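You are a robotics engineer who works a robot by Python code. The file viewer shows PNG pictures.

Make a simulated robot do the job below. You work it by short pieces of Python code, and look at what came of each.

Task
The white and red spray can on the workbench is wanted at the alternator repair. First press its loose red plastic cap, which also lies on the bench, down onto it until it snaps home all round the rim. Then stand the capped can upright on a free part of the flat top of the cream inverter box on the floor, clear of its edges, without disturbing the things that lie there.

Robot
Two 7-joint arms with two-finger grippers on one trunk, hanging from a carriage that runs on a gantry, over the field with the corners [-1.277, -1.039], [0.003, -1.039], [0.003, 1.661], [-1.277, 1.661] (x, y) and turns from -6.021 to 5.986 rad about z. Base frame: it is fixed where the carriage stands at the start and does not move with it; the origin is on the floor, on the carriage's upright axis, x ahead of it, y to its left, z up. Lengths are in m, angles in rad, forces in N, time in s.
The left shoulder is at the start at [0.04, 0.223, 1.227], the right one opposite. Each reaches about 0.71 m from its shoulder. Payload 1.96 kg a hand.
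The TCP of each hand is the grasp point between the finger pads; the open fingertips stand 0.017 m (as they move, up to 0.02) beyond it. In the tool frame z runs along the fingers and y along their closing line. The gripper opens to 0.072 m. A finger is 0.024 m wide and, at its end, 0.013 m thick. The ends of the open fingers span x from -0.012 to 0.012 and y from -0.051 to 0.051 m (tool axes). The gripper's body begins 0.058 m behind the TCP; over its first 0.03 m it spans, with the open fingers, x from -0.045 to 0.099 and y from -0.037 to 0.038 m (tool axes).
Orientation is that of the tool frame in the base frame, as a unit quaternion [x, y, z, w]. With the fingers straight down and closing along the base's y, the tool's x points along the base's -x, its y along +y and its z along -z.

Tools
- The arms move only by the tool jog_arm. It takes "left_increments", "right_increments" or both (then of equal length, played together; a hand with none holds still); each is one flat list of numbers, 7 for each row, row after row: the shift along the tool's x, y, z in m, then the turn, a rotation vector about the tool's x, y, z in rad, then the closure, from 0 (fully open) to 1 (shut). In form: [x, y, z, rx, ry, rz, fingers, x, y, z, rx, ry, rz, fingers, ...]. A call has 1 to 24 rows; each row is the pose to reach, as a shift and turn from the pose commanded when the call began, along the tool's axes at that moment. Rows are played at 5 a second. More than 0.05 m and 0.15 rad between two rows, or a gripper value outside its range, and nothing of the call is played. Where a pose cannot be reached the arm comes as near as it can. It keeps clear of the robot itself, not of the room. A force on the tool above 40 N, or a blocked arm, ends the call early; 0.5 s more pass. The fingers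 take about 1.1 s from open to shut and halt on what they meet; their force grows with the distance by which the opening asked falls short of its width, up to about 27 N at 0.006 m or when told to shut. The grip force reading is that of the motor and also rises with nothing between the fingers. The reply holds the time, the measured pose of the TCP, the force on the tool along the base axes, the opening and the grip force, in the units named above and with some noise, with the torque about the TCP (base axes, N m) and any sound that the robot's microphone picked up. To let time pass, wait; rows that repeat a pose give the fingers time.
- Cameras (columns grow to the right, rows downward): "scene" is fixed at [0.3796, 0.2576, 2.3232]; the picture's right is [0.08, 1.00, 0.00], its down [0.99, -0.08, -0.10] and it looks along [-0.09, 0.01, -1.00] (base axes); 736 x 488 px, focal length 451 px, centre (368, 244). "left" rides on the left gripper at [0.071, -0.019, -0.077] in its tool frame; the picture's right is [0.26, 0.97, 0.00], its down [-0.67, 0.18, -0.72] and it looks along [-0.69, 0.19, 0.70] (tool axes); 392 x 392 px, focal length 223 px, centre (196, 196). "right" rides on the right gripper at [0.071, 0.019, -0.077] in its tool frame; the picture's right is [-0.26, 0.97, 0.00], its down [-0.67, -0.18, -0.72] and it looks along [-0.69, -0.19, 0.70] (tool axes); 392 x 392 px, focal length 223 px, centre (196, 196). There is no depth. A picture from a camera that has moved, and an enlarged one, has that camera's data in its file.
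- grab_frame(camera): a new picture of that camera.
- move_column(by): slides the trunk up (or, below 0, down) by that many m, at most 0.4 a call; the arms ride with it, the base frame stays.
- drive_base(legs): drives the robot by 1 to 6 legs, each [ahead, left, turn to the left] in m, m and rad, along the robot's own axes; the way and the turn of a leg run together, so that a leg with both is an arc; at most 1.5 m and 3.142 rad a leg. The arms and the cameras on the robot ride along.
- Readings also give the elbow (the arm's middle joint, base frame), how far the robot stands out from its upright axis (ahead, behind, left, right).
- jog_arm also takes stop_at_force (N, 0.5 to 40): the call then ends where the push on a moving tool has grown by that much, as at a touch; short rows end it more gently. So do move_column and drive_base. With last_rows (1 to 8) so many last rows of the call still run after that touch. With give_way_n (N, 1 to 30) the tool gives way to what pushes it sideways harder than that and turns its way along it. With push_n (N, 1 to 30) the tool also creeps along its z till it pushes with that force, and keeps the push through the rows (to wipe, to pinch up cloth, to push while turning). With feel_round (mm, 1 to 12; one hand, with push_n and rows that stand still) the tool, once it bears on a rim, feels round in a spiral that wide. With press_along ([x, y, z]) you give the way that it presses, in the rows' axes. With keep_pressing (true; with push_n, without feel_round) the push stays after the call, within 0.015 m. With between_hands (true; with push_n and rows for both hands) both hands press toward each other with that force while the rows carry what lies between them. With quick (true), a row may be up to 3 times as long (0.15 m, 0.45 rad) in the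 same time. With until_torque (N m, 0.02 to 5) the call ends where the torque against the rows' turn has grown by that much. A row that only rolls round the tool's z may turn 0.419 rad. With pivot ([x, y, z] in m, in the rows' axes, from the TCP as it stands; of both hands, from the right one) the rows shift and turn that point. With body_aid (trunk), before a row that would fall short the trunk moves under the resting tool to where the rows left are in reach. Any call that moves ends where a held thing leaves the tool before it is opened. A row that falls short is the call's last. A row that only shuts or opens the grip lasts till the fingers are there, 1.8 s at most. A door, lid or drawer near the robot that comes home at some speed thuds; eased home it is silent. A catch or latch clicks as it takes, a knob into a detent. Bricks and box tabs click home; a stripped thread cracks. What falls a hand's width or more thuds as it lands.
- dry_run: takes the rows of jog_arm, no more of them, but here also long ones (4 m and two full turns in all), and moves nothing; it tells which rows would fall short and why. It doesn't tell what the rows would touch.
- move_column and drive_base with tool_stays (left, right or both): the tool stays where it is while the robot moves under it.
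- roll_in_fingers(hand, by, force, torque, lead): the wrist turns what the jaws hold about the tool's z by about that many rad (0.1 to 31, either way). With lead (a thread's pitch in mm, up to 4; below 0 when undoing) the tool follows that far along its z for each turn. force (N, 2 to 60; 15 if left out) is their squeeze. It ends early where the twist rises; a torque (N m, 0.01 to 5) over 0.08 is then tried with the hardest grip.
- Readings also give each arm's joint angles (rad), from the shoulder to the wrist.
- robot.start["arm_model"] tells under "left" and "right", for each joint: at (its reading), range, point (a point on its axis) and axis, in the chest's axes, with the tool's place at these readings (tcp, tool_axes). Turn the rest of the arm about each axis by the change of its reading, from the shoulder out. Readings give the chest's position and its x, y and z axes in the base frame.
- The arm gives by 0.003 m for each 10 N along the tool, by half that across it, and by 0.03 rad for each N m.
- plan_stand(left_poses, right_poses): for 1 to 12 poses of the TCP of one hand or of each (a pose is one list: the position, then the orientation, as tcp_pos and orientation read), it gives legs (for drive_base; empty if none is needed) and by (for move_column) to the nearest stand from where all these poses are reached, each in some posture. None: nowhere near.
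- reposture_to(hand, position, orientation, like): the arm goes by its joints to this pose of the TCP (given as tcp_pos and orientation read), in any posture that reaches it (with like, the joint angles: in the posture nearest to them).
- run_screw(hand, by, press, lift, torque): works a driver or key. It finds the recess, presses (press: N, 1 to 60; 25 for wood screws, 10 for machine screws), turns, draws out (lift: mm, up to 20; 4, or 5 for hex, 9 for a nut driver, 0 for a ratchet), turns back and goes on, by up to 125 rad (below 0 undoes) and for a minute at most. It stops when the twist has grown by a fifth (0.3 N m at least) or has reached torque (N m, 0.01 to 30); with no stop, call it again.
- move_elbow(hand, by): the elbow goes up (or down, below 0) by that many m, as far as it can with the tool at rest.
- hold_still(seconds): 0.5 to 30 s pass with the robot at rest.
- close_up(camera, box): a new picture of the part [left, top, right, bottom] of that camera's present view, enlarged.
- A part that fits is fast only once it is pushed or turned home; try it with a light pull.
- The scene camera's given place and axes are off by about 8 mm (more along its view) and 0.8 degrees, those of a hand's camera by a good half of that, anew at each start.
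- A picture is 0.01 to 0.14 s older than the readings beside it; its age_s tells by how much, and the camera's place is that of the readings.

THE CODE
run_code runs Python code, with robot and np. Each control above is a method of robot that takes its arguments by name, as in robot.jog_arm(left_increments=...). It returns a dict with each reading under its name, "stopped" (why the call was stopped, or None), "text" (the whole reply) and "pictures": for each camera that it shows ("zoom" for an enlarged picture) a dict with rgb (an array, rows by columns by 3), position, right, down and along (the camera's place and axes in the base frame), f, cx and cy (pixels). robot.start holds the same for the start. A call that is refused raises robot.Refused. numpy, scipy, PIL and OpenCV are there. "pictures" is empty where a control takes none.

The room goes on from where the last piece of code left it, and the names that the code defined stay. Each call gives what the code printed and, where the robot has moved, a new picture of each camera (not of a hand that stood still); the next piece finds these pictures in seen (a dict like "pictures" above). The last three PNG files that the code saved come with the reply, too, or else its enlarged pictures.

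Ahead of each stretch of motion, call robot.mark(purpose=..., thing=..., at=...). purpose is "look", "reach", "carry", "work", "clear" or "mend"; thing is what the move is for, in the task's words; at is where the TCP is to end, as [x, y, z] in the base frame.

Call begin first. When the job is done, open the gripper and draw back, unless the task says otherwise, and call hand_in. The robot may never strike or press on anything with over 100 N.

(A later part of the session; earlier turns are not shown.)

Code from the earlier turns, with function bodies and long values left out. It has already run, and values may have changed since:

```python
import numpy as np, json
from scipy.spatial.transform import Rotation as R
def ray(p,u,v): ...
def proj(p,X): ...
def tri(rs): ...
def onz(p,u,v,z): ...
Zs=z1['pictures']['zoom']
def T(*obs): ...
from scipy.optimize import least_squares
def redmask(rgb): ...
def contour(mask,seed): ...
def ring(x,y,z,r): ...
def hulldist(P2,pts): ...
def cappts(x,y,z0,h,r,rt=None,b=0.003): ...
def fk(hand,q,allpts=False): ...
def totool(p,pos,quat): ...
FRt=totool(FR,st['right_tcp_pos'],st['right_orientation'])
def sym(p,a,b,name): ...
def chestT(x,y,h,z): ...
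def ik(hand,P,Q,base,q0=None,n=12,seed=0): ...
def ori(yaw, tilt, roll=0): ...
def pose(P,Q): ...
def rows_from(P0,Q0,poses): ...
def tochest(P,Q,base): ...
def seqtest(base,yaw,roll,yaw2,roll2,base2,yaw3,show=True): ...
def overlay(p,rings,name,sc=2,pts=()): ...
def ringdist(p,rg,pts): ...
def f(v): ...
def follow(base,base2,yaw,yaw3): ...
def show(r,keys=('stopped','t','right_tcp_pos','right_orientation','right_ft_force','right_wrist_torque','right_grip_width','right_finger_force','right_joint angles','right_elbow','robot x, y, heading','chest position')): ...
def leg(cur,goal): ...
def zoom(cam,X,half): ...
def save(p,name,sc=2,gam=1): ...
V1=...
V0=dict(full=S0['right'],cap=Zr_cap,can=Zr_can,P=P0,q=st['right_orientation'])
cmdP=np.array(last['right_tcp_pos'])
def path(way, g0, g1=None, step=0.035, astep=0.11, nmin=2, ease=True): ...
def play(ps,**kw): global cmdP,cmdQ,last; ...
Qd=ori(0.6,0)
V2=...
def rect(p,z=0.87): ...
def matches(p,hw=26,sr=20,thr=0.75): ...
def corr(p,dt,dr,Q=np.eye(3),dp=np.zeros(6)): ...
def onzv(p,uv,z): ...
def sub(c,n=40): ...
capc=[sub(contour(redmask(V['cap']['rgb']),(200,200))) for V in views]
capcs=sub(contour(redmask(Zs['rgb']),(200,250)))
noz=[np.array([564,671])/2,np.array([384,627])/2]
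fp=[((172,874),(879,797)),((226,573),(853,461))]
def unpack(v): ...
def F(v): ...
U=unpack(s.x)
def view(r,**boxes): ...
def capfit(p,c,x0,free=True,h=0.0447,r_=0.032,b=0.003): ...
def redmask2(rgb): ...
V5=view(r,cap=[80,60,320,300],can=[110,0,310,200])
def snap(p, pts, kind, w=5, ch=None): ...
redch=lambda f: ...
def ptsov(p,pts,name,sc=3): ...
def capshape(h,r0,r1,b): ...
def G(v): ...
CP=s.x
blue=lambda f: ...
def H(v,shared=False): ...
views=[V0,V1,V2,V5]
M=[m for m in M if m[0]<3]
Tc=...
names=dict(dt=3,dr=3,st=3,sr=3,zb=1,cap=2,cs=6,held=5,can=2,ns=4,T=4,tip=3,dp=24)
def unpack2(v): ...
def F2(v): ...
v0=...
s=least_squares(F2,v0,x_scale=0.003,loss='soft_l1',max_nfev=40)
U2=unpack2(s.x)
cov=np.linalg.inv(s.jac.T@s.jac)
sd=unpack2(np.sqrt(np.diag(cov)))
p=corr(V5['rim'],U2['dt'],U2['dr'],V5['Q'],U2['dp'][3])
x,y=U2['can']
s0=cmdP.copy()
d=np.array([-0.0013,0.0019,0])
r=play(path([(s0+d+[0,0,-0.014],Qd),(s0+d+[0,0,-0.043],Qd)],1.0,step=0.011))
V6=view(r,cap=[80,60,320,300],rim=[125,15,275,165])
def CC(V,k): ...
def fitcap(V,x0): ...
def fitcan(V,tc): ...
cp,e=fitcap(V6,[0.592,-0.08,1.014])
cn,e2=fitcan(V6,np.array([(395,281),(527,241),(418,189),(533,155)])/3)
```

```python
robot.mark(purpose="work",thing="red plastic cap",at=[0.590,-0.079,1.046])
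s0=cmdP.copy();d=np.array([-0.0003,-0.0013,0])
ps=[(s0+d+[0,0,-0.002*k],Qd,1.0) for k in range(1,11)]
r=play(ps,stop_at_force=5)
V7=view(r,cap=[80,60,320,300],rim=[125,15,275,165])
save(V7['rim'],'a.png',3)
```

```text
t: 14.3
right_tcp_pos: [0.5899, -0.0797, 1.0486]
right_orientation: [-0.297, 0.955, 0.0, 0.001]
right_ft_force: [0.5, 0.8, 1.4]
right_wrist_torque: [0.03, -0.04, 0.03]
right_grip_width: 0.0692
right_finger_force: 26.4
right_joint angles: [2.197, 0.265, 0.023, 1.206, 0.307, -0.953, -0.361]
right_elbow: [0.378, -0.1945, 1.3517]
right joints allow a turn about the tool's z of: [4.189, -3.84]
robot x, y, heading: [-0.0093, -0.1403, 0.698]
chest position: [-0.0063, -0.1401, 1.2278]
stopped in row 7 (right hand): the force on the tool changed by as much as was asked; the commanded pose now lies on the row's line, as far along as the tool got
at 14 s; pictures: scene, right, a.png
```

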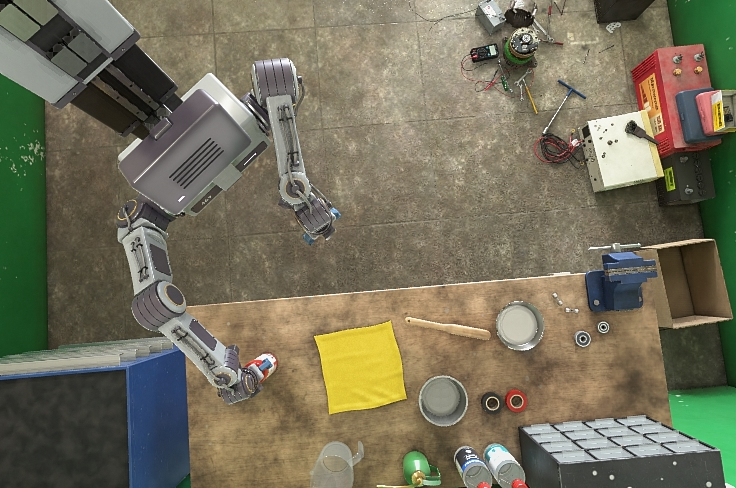

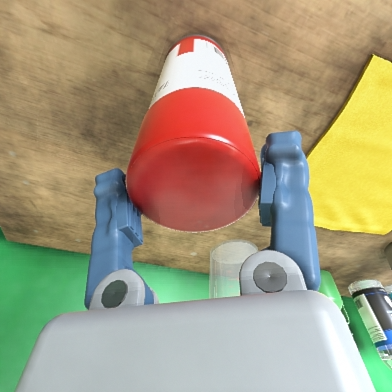

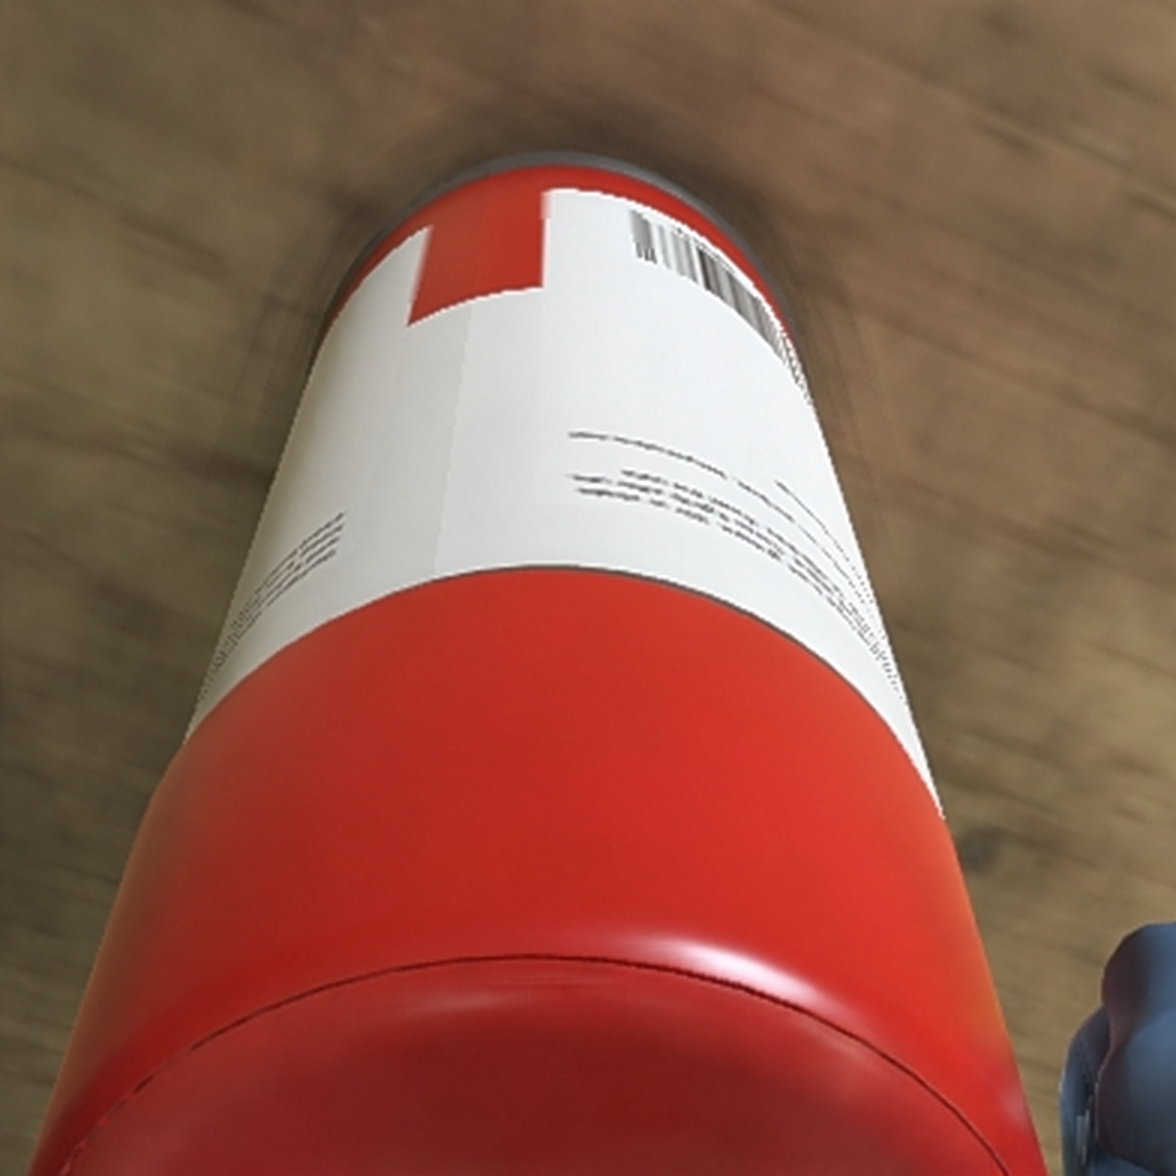

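```python
robot.mark(purpose="work",thing="red plastic cap",at=[0.590,-0.080,1.044])
cmdQ=Qd
r=play([(cmdP,cmdQ,1.0)]*8,push_n=25)
V8=view(r,cap=[80,60,320,300],rim=[125,15,275,165])
save(V8['rim'],'a.png',3);save(V8['cap'],'b.png',3)
```

```text
t: 16.1
right_tcp_pos: [0.5913, -0.0797, 1.0495]
right_orientation: [-0.297, 0.955, 0.0, 0.001]
right_ft_force: [-5.1, -0.9, 24.4]
right_mean force: [-4.28, -0.7, 20.91]
right_wrist_torque: [-0.01, 0.12, 0.01]
right_grip_width: 0.0692
right_finger_force: 27.0
right_joint angles: [2.197, 0.267, 0.024, 1.21, 0.305, -0.949, -0.361]
right_elbow: [0.378, -0.1945, 1.3517]
right joints allow a turn about the tool's z of: [4.189, -3.84]
robot x, y, heading: [-0.0093, -0.1403, 0.698]
chest position: [-0.0069, -0.1401, 1.2273]
heard: snap
at 16 s; pictures: scene, a.png, b.png
```

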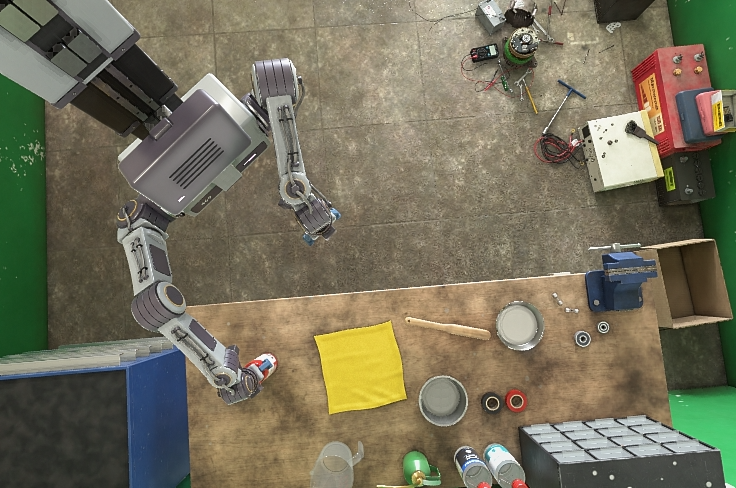

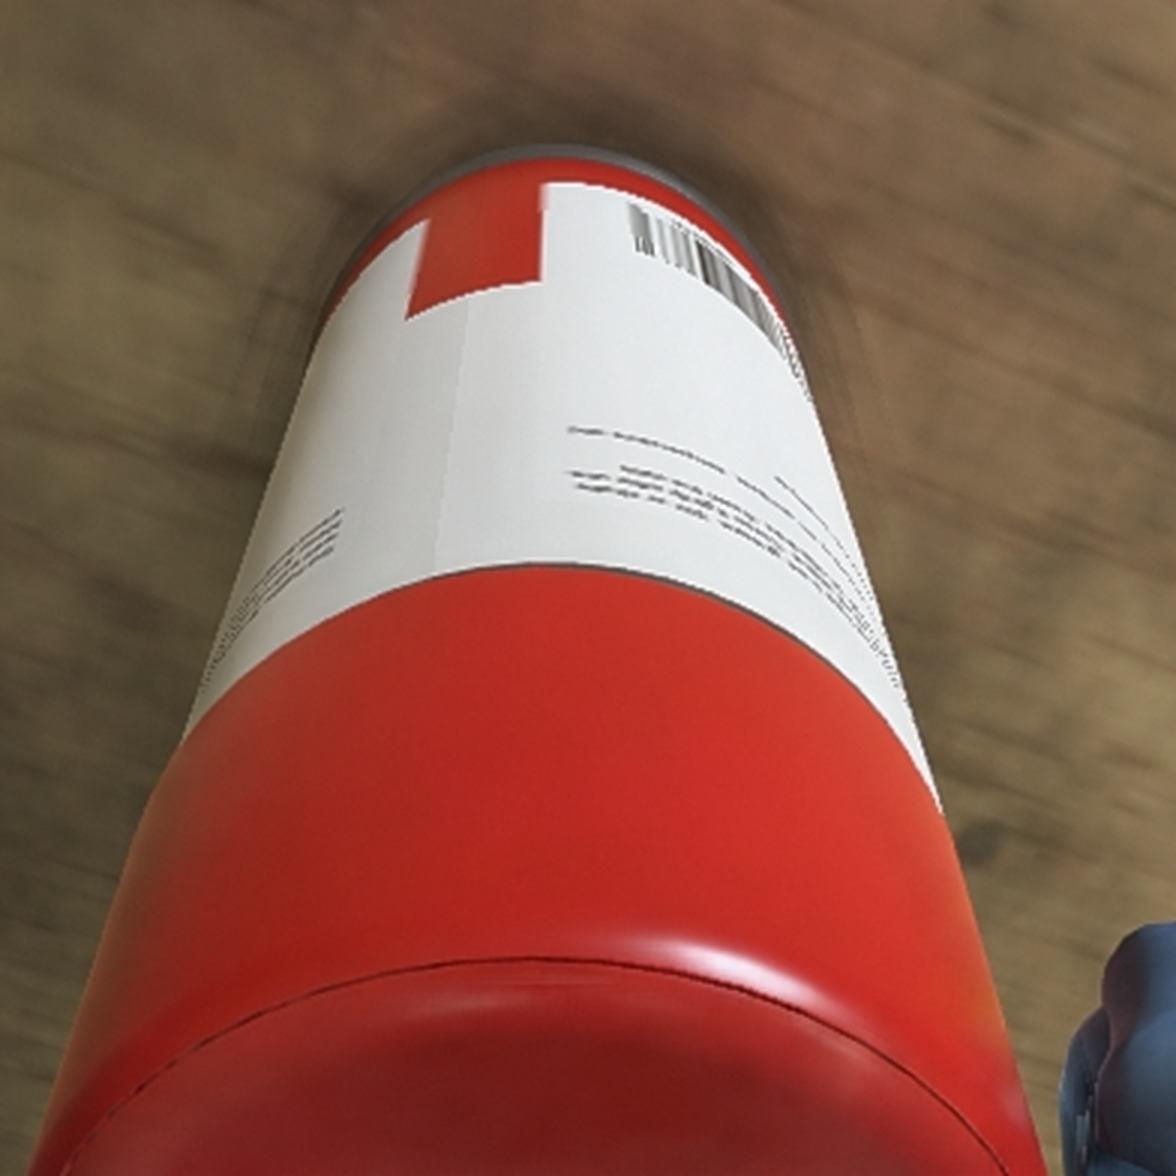

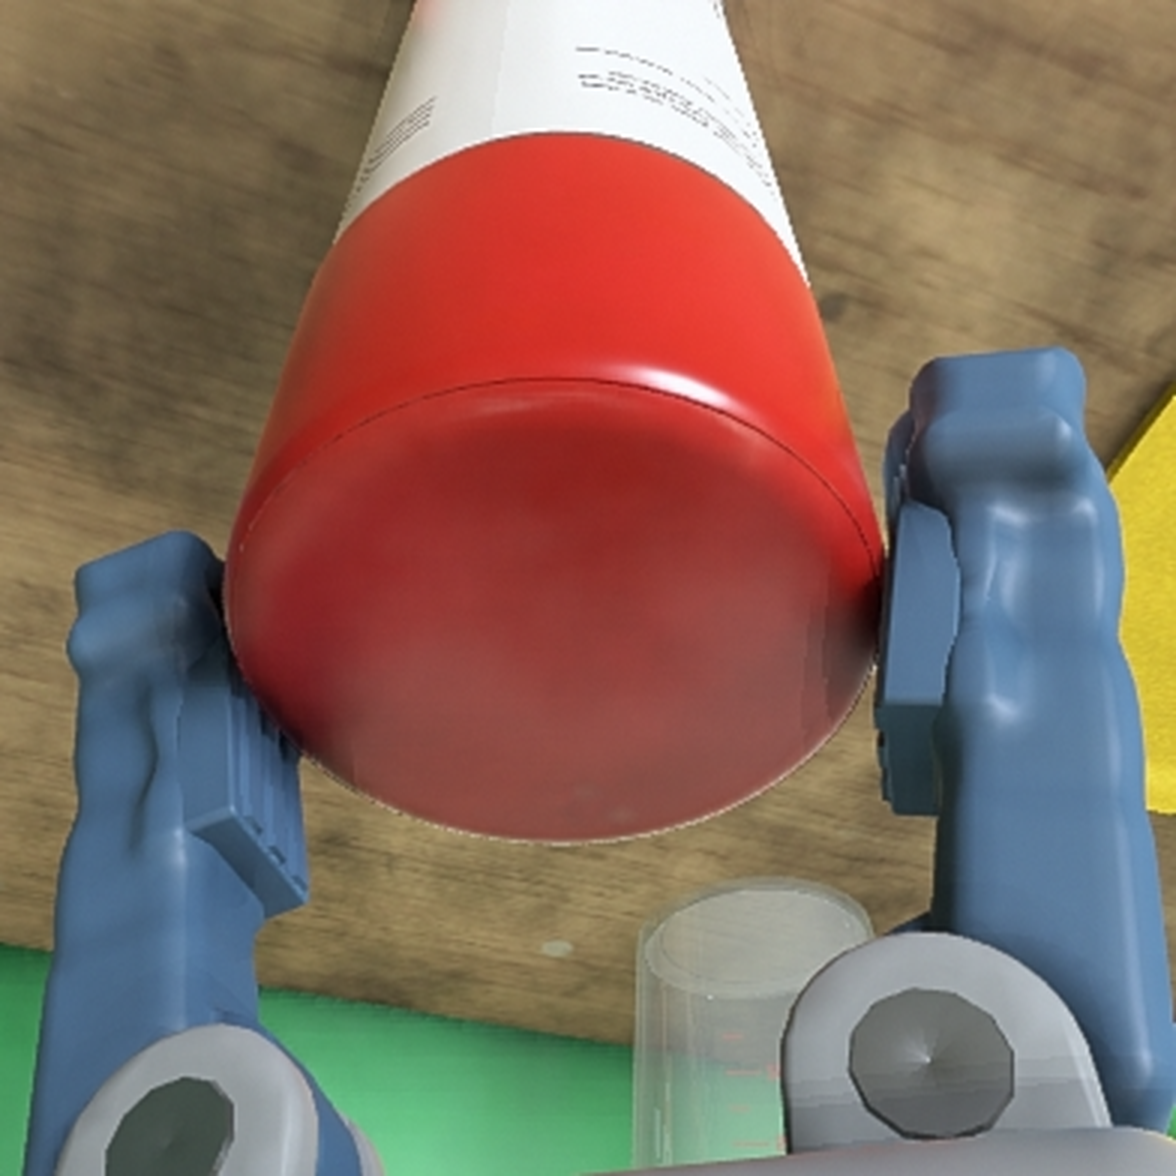

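```python
robot.mark(purpose="work",thing="red plastic cap",at=[0.591,-0.080,1.048])
cmdQ=Qd
r=play([(cmdP,cmdQ,1.0)]*5,push_n=30)
V9=view(r,rim=[125,15,275,165])
sz=robot.close_up(camera='scene',box=[215,335,305,395])['pictures']['zoom']
save(V9['rim'],'a.png',2);save(sz,'b.png',2)
```

```text
t: 17.3
right_tcp_pos: [0.5916, -0.0795, 1.0495]
right_orientation: [-0.298, 0.955, -0.001, 0.002]
right_ft_force: [-6.2, -1.2, 29.4]
right_mean force: [-5.45, -1.26, 28.46]
right_wrist_torque: [-0.03, 0.13, 0.02]
right_grip_width: 0.0692
right_finger_force: 26.5
right_joint angles: [2.197, 0.267, 0.024, 1.21, 0.305, -0.949, -0.36]
right_elbow: [0.378, -0.1945, 1.3517]
right joints allow a turn about the tool's z of: [4.189, -3.84]
robot x, y, heading: [-0.0093, -0.1403, 0.698]
chest position: [-0.0067, -0.1401, 1.2274]
at 17 s; pictures: scene, a.png, b.png
```

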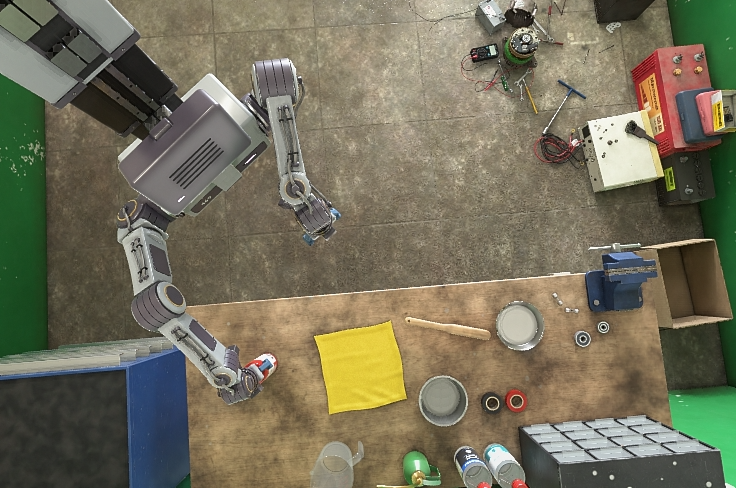

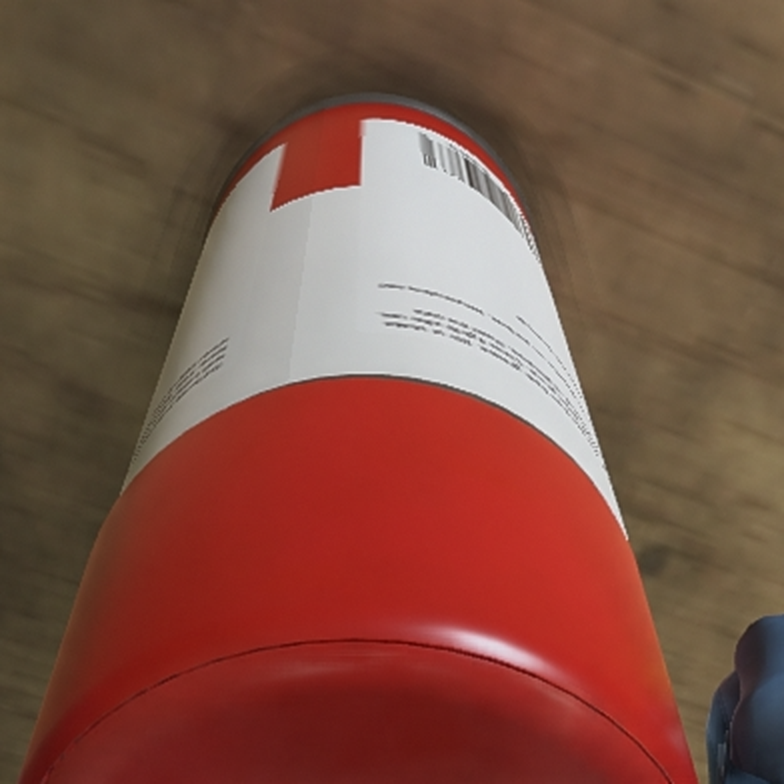

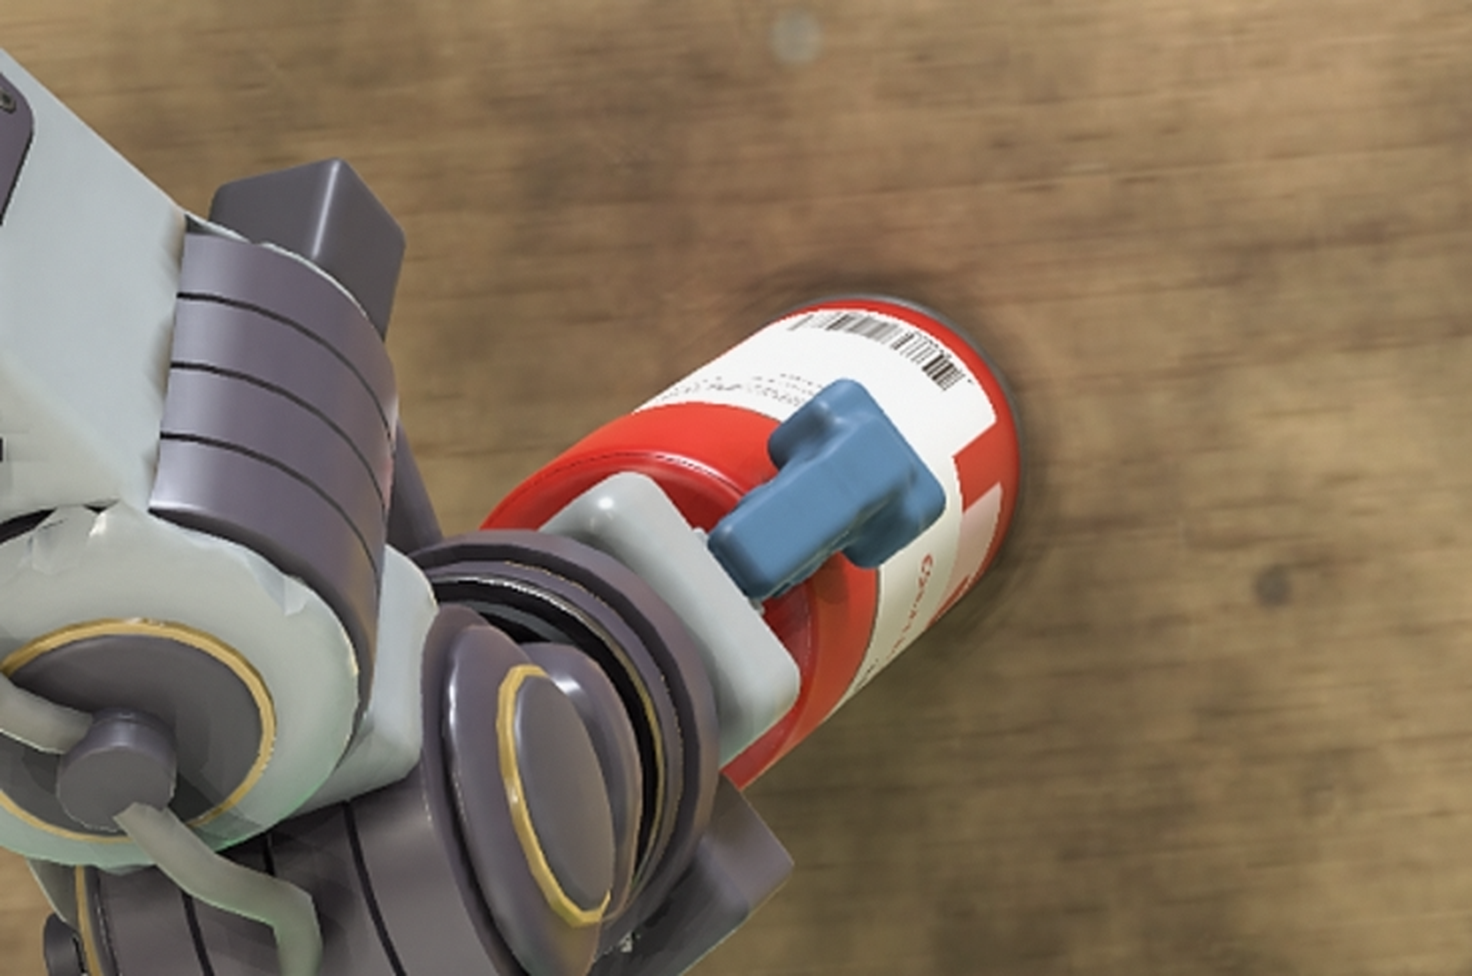

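```python
robot.mark(purpose="work",thing="red plastic cap",at=[0.590,-0.080,1.049])
cmdQ=Qd;s0=cmdP.copy()
r=play([(s0+[-0.0015,-0.0003,0],Qd,1.0),(s0+[-0.0027,-0.0005,0],Qd,1.0),(s0+[-0.0027,-0.0005,0],Qd,1.0)],push_n=30)
cmdQ=Qd;s0=cmdP.copy()
r=play([(s0+[0.0008,0.0002,0],Qd,1.0)]+[(s0+[0.002,0.0004,0],Qd,1.0)]*4,push_n=2)
cmdQ=Qd
V10=view(r,rim=[125,15,275,165]);save(V10['rim'],'a.png',2)
```

```text
t: 18.1
right_tcp_pos: [0.5911, -0.0797, 1.0494]
right_orientation: [-0.297, 0.955, -0.001, 0.004]
right_ft_force: [-3.1, -0.7, 27.4]
right_wrist_torque: [-0.03, 0.04, -0.05]
right_grip_width: 0.0692
right_finger_force: 26.4
right_joint angles: [2.204, 0.269, 0.026, 1.222, 0.307, -0.937, -0.36]
right_elbow: [0.3773, -0.1931, 1.3512]
right joints allow a turn about the tool's z of: [4.189, -3.84]
robot x, y, heading: [-0.0093, -0.1403, 0.698]
chest position: [-0.0041, -0.1403, 1.2266]
t: 19.4
right_tcp_pos: [0.5903, -0.0799, 1.0501]
right_orientation: [-0.298, 0.955, -0.001, 0.003]
right_ft_force: [1.2, 1.1, 1.7]
right_mean force: [1.45, 1.66, 4.55]
right_wrist_torque: [0.08, -0.07, 0.02]
right_grip_width: 0.0692
right_finger_force: 26.2
right_joint angles: [2.203, 0.267, 0.023, 1.215, 0.305, -0.946, -0.36]
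right_elbow: [0.3773, -0.1931, 1.3512]
right joints allow a turn about the tool's z of: [4.189, -3.84]
robot x, y, heading: [-0.0093, -0.1403, 0.698]
chest position: [-0.0062, -0.1397, 1.2278]
at 19 s; pictures: scene, a.png
```

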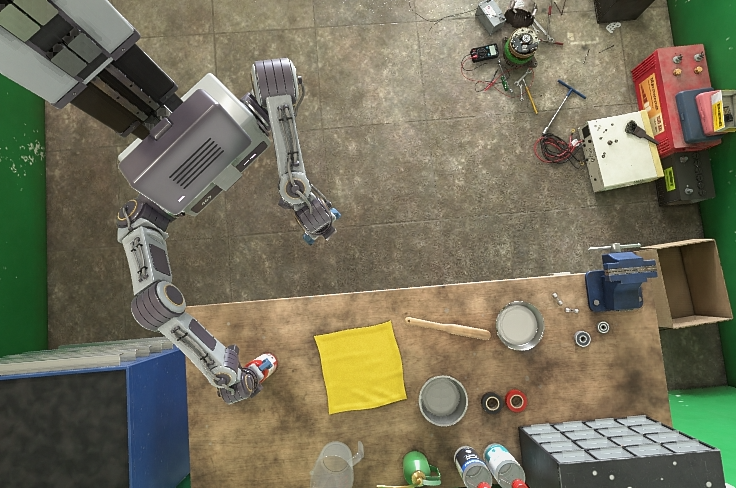

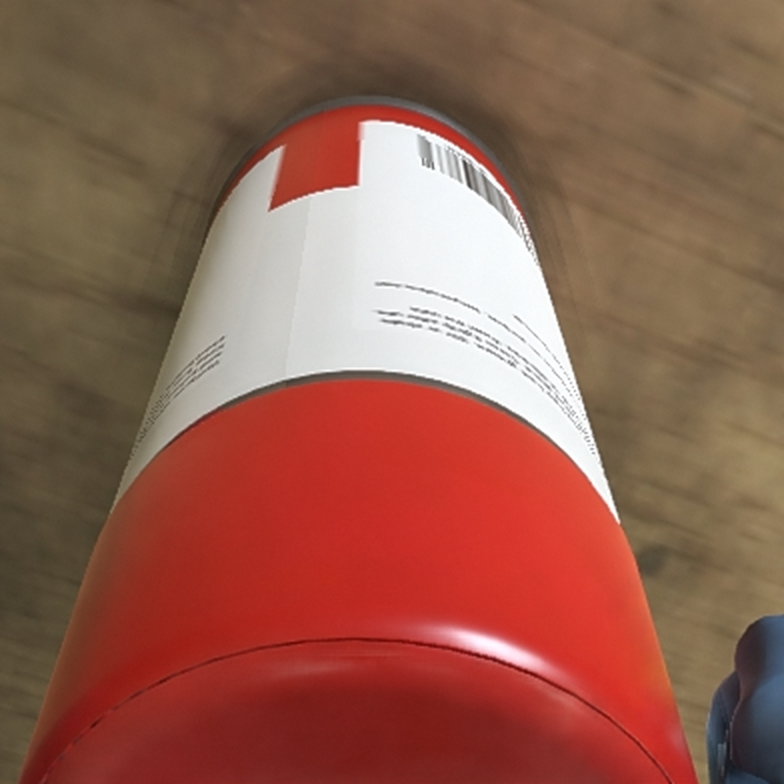

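```python
V10['cap']=robot.close_up(camera='right',box=[80,60,320,300])['pictures']['zoom']
hi=robot.close_up(camera='right',box=[140,65,250,175])['pictures']['zoom'];save(hi,'b.png',3)
sz2=robot.close_up(camera='scene',box=[215,335,305,395])['pictures']['zoom'];save(sz2,'c.png',2)
def autofit(V,cn0):
    r_,h0,h1,hn=U2['ns'];p=CC(V,'rim');x,y,zb=cn0
    def arc(z,a0,a1):
        a=np.linspace(a0,a1,7);return proj(p,np.stack([x+r_*np.cos(a),y+r_*np.sin(a),np.full(7,z)],-1))
    ac=np.arctan2(p['position'][1]-y,p['position'][0]-x)
    V['top']=snap(V['rim'],arc(zb+h1,ac-.8,ac+.8),'edge',w=5,ch=blue);V['bot']=snap(V['rim'],arc(zb+h0,ac-.8,ac+.8),'edge',w=4,ch=redch)
    da=np.arccos(r_/np.hypot(p['position'][1]-y,p['position'][0]-x))
    V['side']=np.vstack([snap(V['rim'],proj(p,np.array([[x+r_*np.cos(a),y+r_*np.sin(a),zb+t] for t in(0.04,0.08,0.12)])),'edge',w=5,ch=blue) for a in(ac-da,ac+da)])
    V['line']=snap(V['cap'],V5['line'][::3],'dark',w=3)
    V['sil']=np.vstack([snap(V['cap'],V5['sil'][24*i:24*i+24][[0,4,8,12,16,20,23]],'edge',w=3,ch=redch) for i in range(4)])
    def f(v):
        Rm=R.from_rotvec([v[3],v[4],0]).as_matrix();a=ring(0,0,h0-h1,r_)@Rm.T+v[:3];b=ring(0,0,0,r_)@Rm.T+v[:3]
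        return np.r_[hulldist(proj(p,b),V['top']),hulldist(proj(p,np.vstack([a,b])),V['side']),hulldist(proj(p,a),V['bot'])]
    s=least_squares(f,[x,y,zb+h1,0,0],x_scale=0.003,loss='soft_l1');cp,e=fitcap(V,[0.592,-0.08,1.004])
    print('can',np.round(s.x,4),round(np.std(s.fun),2),'cap',np.round(cp,4),round(e,2),'diff',np.round(cp-s.x,4))
for V in(V7,V8,V10):autofit(V,(0.5922,-0.0793,0.8752))
ptsov(V10['rim'],[V10['top'],V10['bot'],V10['side']],'a.png',2)
```

```text
can [ 0.5926 -0.0802  1.0032 -0.0013 -0.0019] 1.8 cap [ 0.5924 -0.081   1.0057  0.0016 -0.0016] 0.52 diff [-0.0002 -0.0008  0.0025  0.0029  0.0003]
can [ 0.5926 -0.0796  1.0016  0.0013  0.0011] 0.49 cap [ 0.5922 -0.0802  1.0042  0.0026  0.0004] 0.5 diff [-0.0004 -0.0005  0.0026  0.0013 -0.0006]
can [ 0.5917 -0.0799  1.0027  0.0029 -0.003 ] 0.52 cap [ 0.5912 -0.08    1.0061  0.0052 -0.0034] 0.49 diff [-0.0004 -0.0001  0.0034  0.0023 -0.0004]
at 19 s; pictures: b.png, c.png, a.png
```

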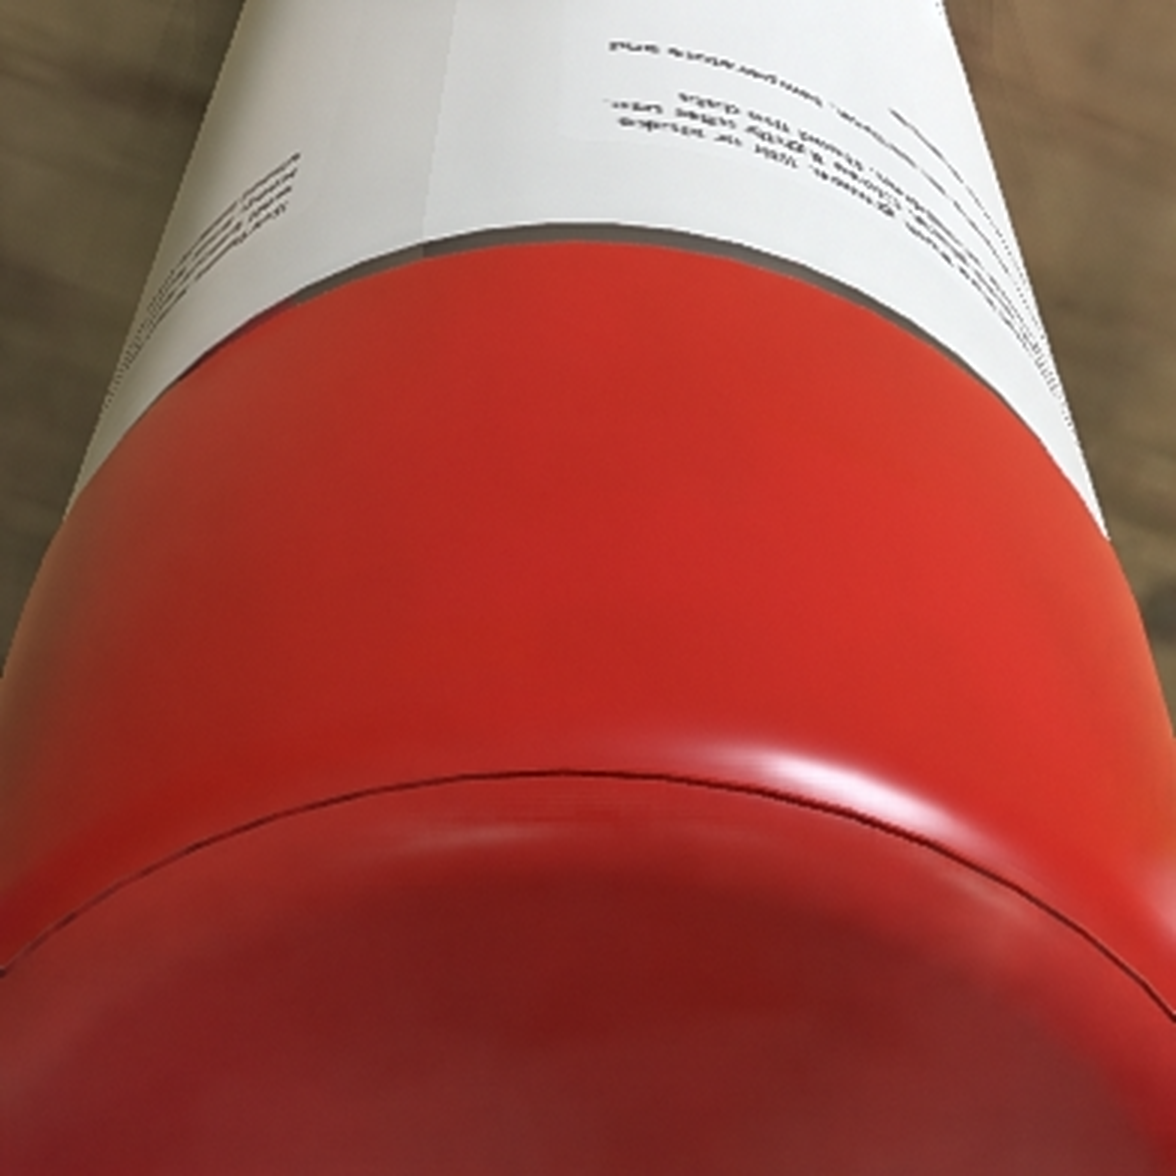

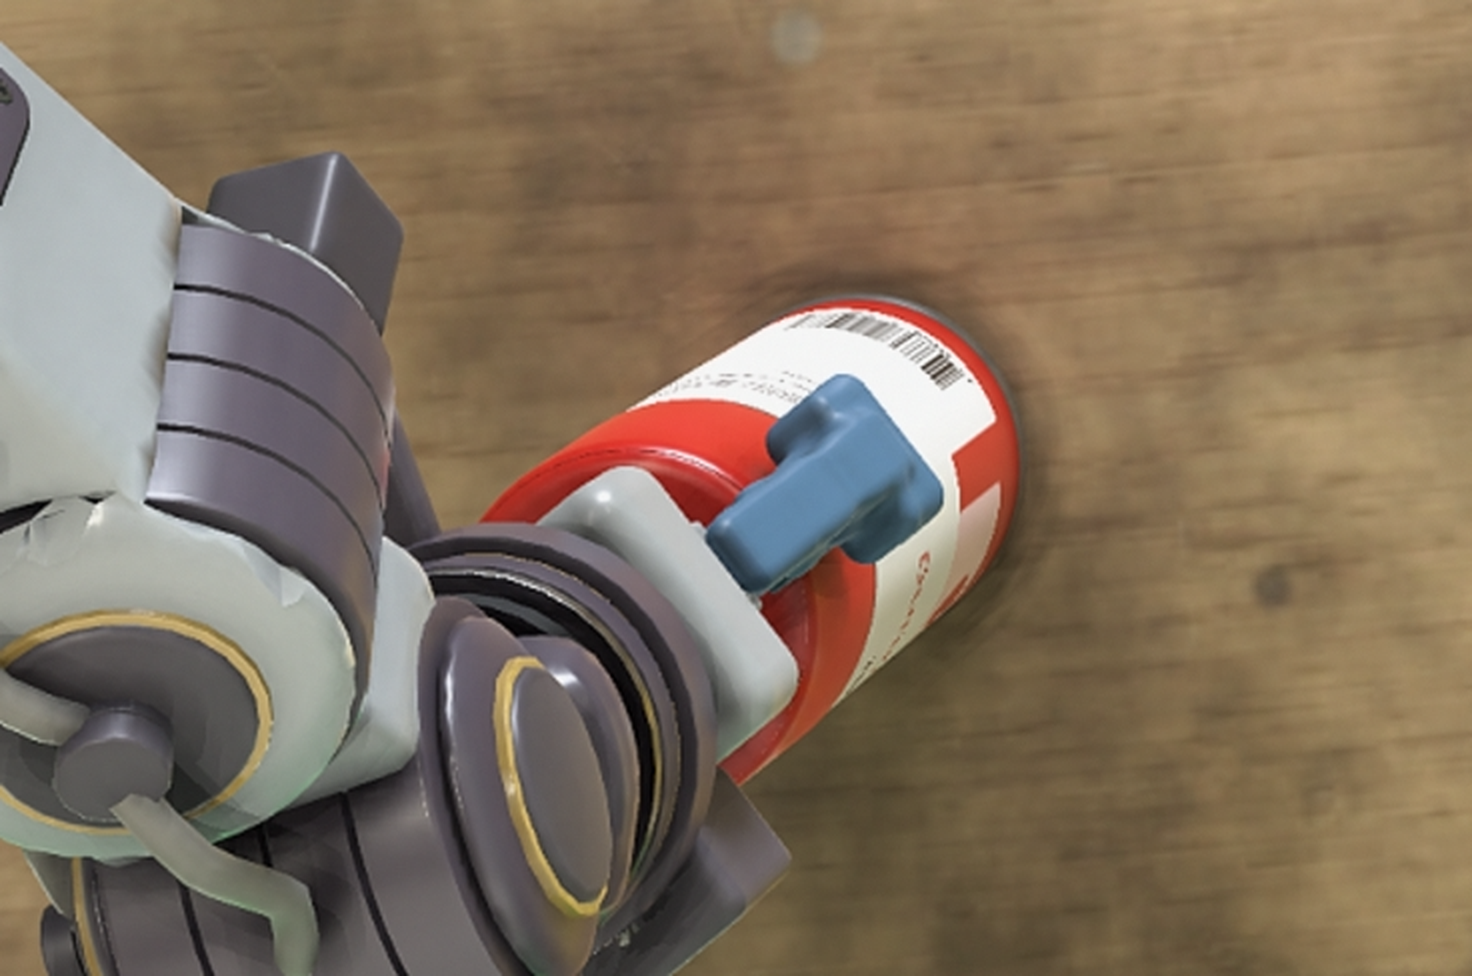

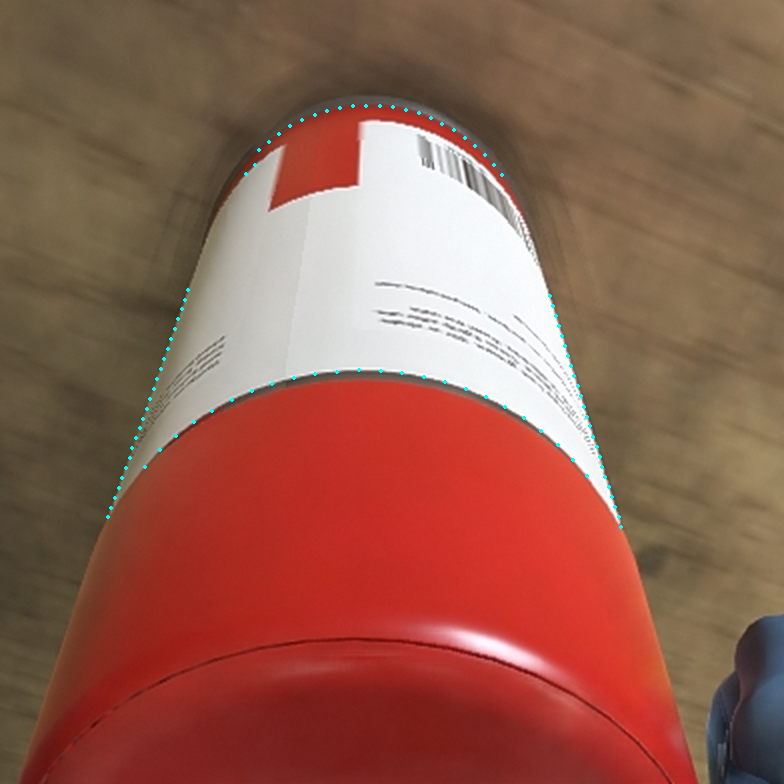

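```python
robot.mark(purpose="work",thing="red plastic cap",at=[0.590,-0.080,1.054])
s0=cmdP.copy()
r=play([(s0+[0,0,0.002],Qd,1.0)]+[(s0+[0,0,0.004],Qd,1.0)]*4)
V11=view(r,cap=[80,60,320,300],rim=[125,15,275,165]);save(V11['rim'],'a.png',2)
sz3=robot.close_up(camera='scene',box=[215,335,305,395])['pictures']['zoom'];save(sz3,'c.png',2)
autofit(V11,(0.5922,-0.0793,0.8785))
```

```text
t: 20.5
right_tcp_pos: [0.5882, -0.0798, 1.0507]
right_orientation: [-0.297, 0.955, -0.001, 0.0]
right_ft_force: [-1.0, 0.2, -2.7]
right_mean force: [-0.02, -0.08, -2.87]
right_wrist_torque: [-0.02, 0.0, 0.03]
right_grip_width: 0.0692
right_finger_force: 26.7
right_joint angles: [2.208, 0.265, 0.021, 1.215, 0.307, -0.953, -0.361]
right_elbow: [0.3815, -0.1931, 1.355]
right joints allow a turn about the tool's z of: [4.189, -3.84]
robot x, y, heading: [-0.0093, -0.1403, 0.698]
chest position: [-0.0067, -0.14, 1.2279]
can [ 0.5925 -0.079   1.003  -0.0041 -0.0044] 2.33 cap [ 0.5902 -0.0812  1.006   0.0061 -0.0051] 0.55 diff [-0.0023 -0.0022  0.003   0.0102 -0.0007]
at 21 s; pictures: scene, a.png, c.png
```

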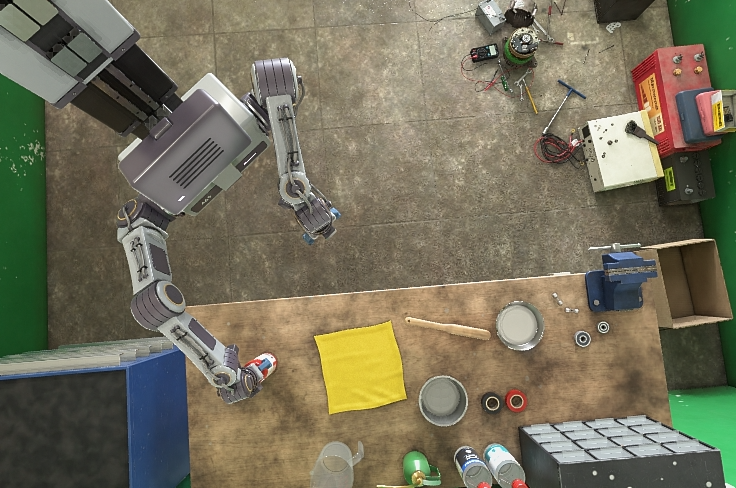

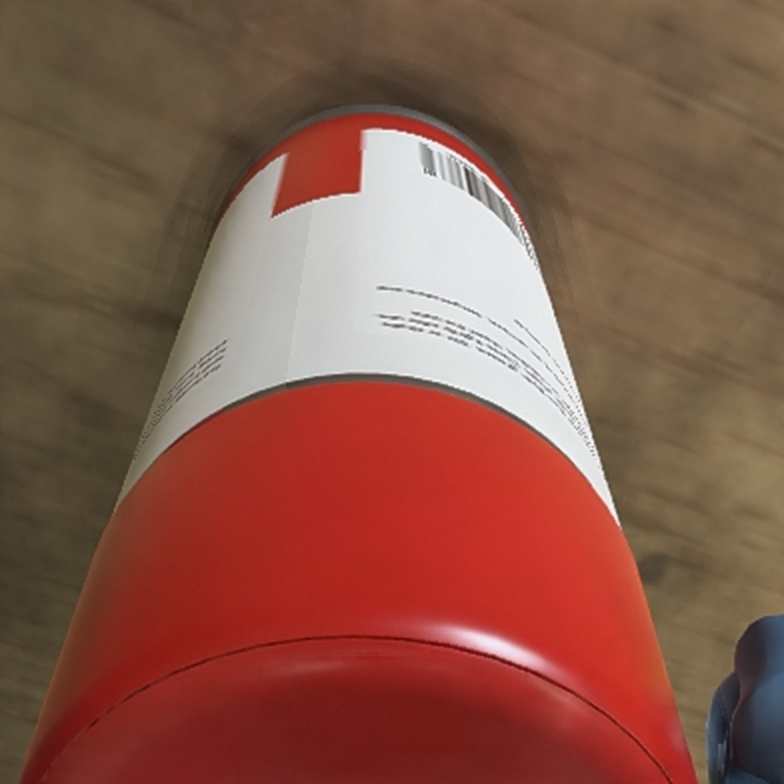

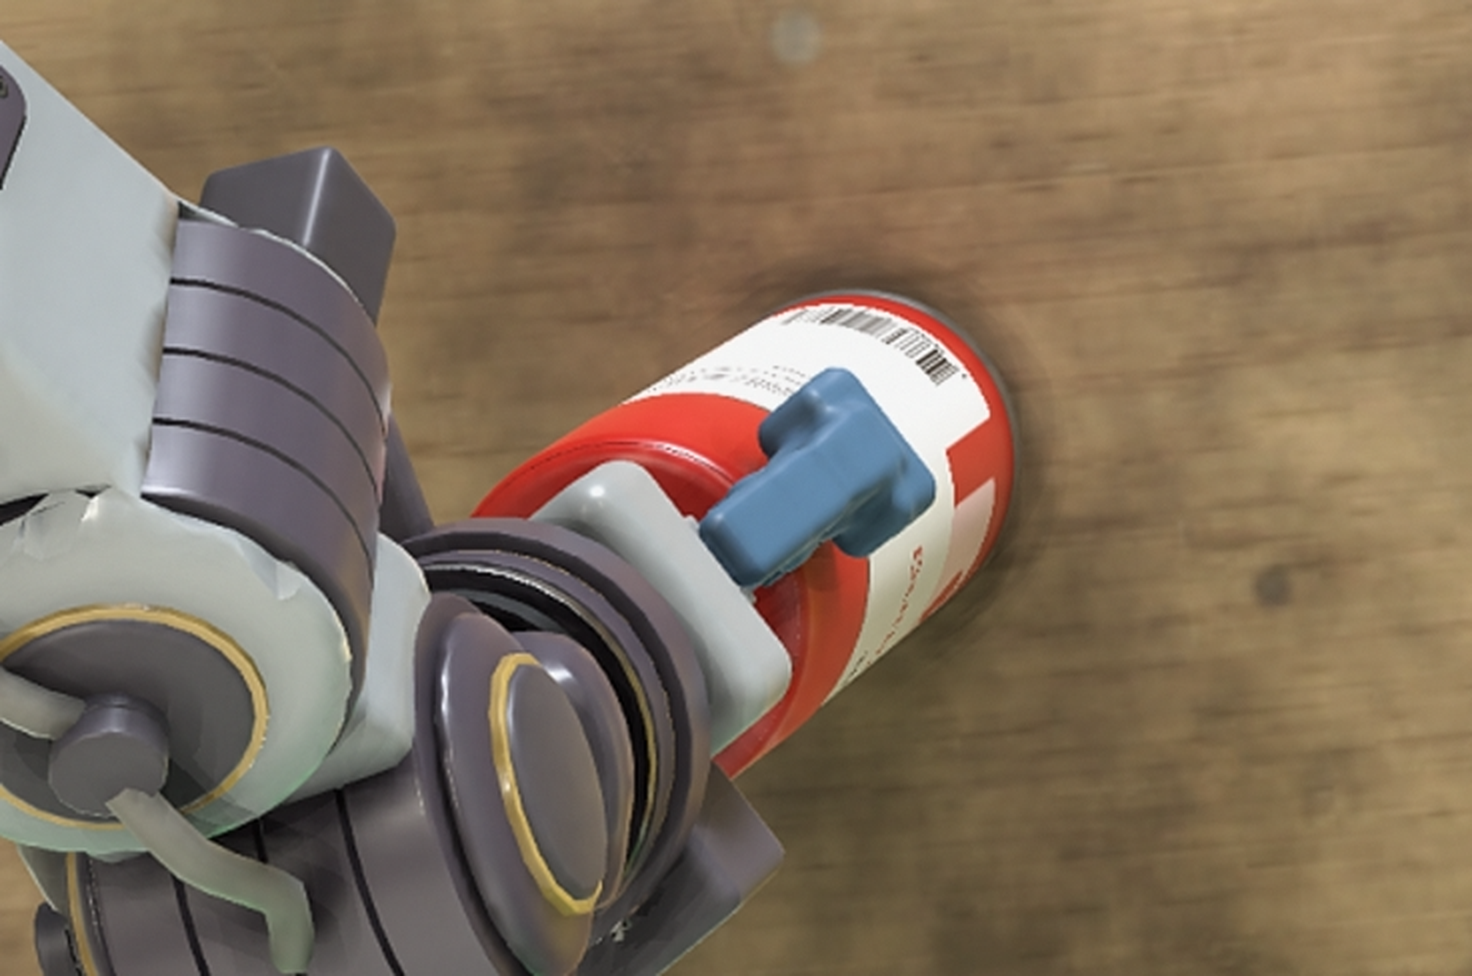

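```python
psi=0.6;e=np.array([np.cos(psi),np.sin(psi),0]);ez=np.array([0,0,1.])
c0=cmdP.copy();c0[2]=0;zt=cmdP[2]
robot.mark(purpose="clear",thing="red plastic cap",at=[0.589,-0.080,1.078])
r=play([(c0+ez*(zt-0.0015),Qd,1.0),(c0+ez*(zt-0.003),Qd,1.0),(c0+ez*(zt-0.003),Qd,1.0),(c0+ez*(zt-0.003),Qd,0.0)])
canT=np.array(r['right_tcp_pos']);canT[2]=0
PIT=1.37;Qs=ori(psi,PIT)
way=[(c0+ez*1.074,ori(psi,0.03)),(c0-0.016*e+ez*1.088,ori(psi,0.22)),(c0-0.044*e+ez*1.083,ori(psi,0.55)),(c0-0.066*e+ez*1.052,ori(psi,0.92)),(c0-0.070*e+ez*1.015,ori(psi,1.22)),(c0-0.052*e+ez*0.990,Qs)]
ps=path(way,0.0,step=0.022,astep=0.125);print(len(ps))
d=robot.dry_run(right_increments=rows_from(cmdP,cmdQ,ps+[(c0-0.01*e+ez*0.982,Qs,0)]));print(d['text'])
if 'every row is in reach' in d['text'] and r['right_grip_width']>0.071:
    robot.mark(purpose="reach",thing="spray can",at=(canT-0.01*e+ez*0.982).tolist())
    r=play(ps)
    V12=view(r,can=[70,60,330,320]);save(V12['can'],'a.png',3)
```

```text
t: 21.6
right_tcp_pos: [0.5902, -0.0806, 1.0502]
right_orientation: [-0.297, 0.955, -0.001, 0.0]
right_ft_force: [0.1, -0.4, 0.1]
right_mean force: [-0.08, 0.22, -0.71]
right_wrist_torque: [0.01, -0.01, -0.02]
right_grip_width: 0.0723
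right_finger_force: 0.1
right_joint angles: [2.203, 0.265, 0.021, 1.211, 0.305, -0.953, -0.361]
right_elbow: [0.3786, -0.1946, 1.3524]
right joints allow a turn about the tool's z of: [4.189, -3.84]
robot x, y, heading: [-0.0093, -0.1403, 0.698]
chest position: [-0.0065, -0.1399, 1.2279]
15
every row is in reach
t: 25.2
right_tcp_pos: [0.5473, -0.1118, 0.9897]
right_orientation: [-0.228, 0.74, 0.187, 0.605]
right_ft_force: [0.2, -0.3, -0.2]
right_wrist_torque: [0.01, 0.0, 0.02]
right_grip_width: 0.0723
right_finger_force: 0.1
right_joint angles: [1.672, 0.897, 0.162, 1.95, -1.37, 0.88, -1.806]
right_elbow: [0.4241, -0.3281, 1.2176]
right joints allow a turn about the tool's z of: [5.061, -1.222]
robot x, y, heading: [-0.0093, -0.1403, 0.698]
chest position: [-0.0065, -0.14, 1.2279]
at 25 s; pictures: scene, right, a.png
```

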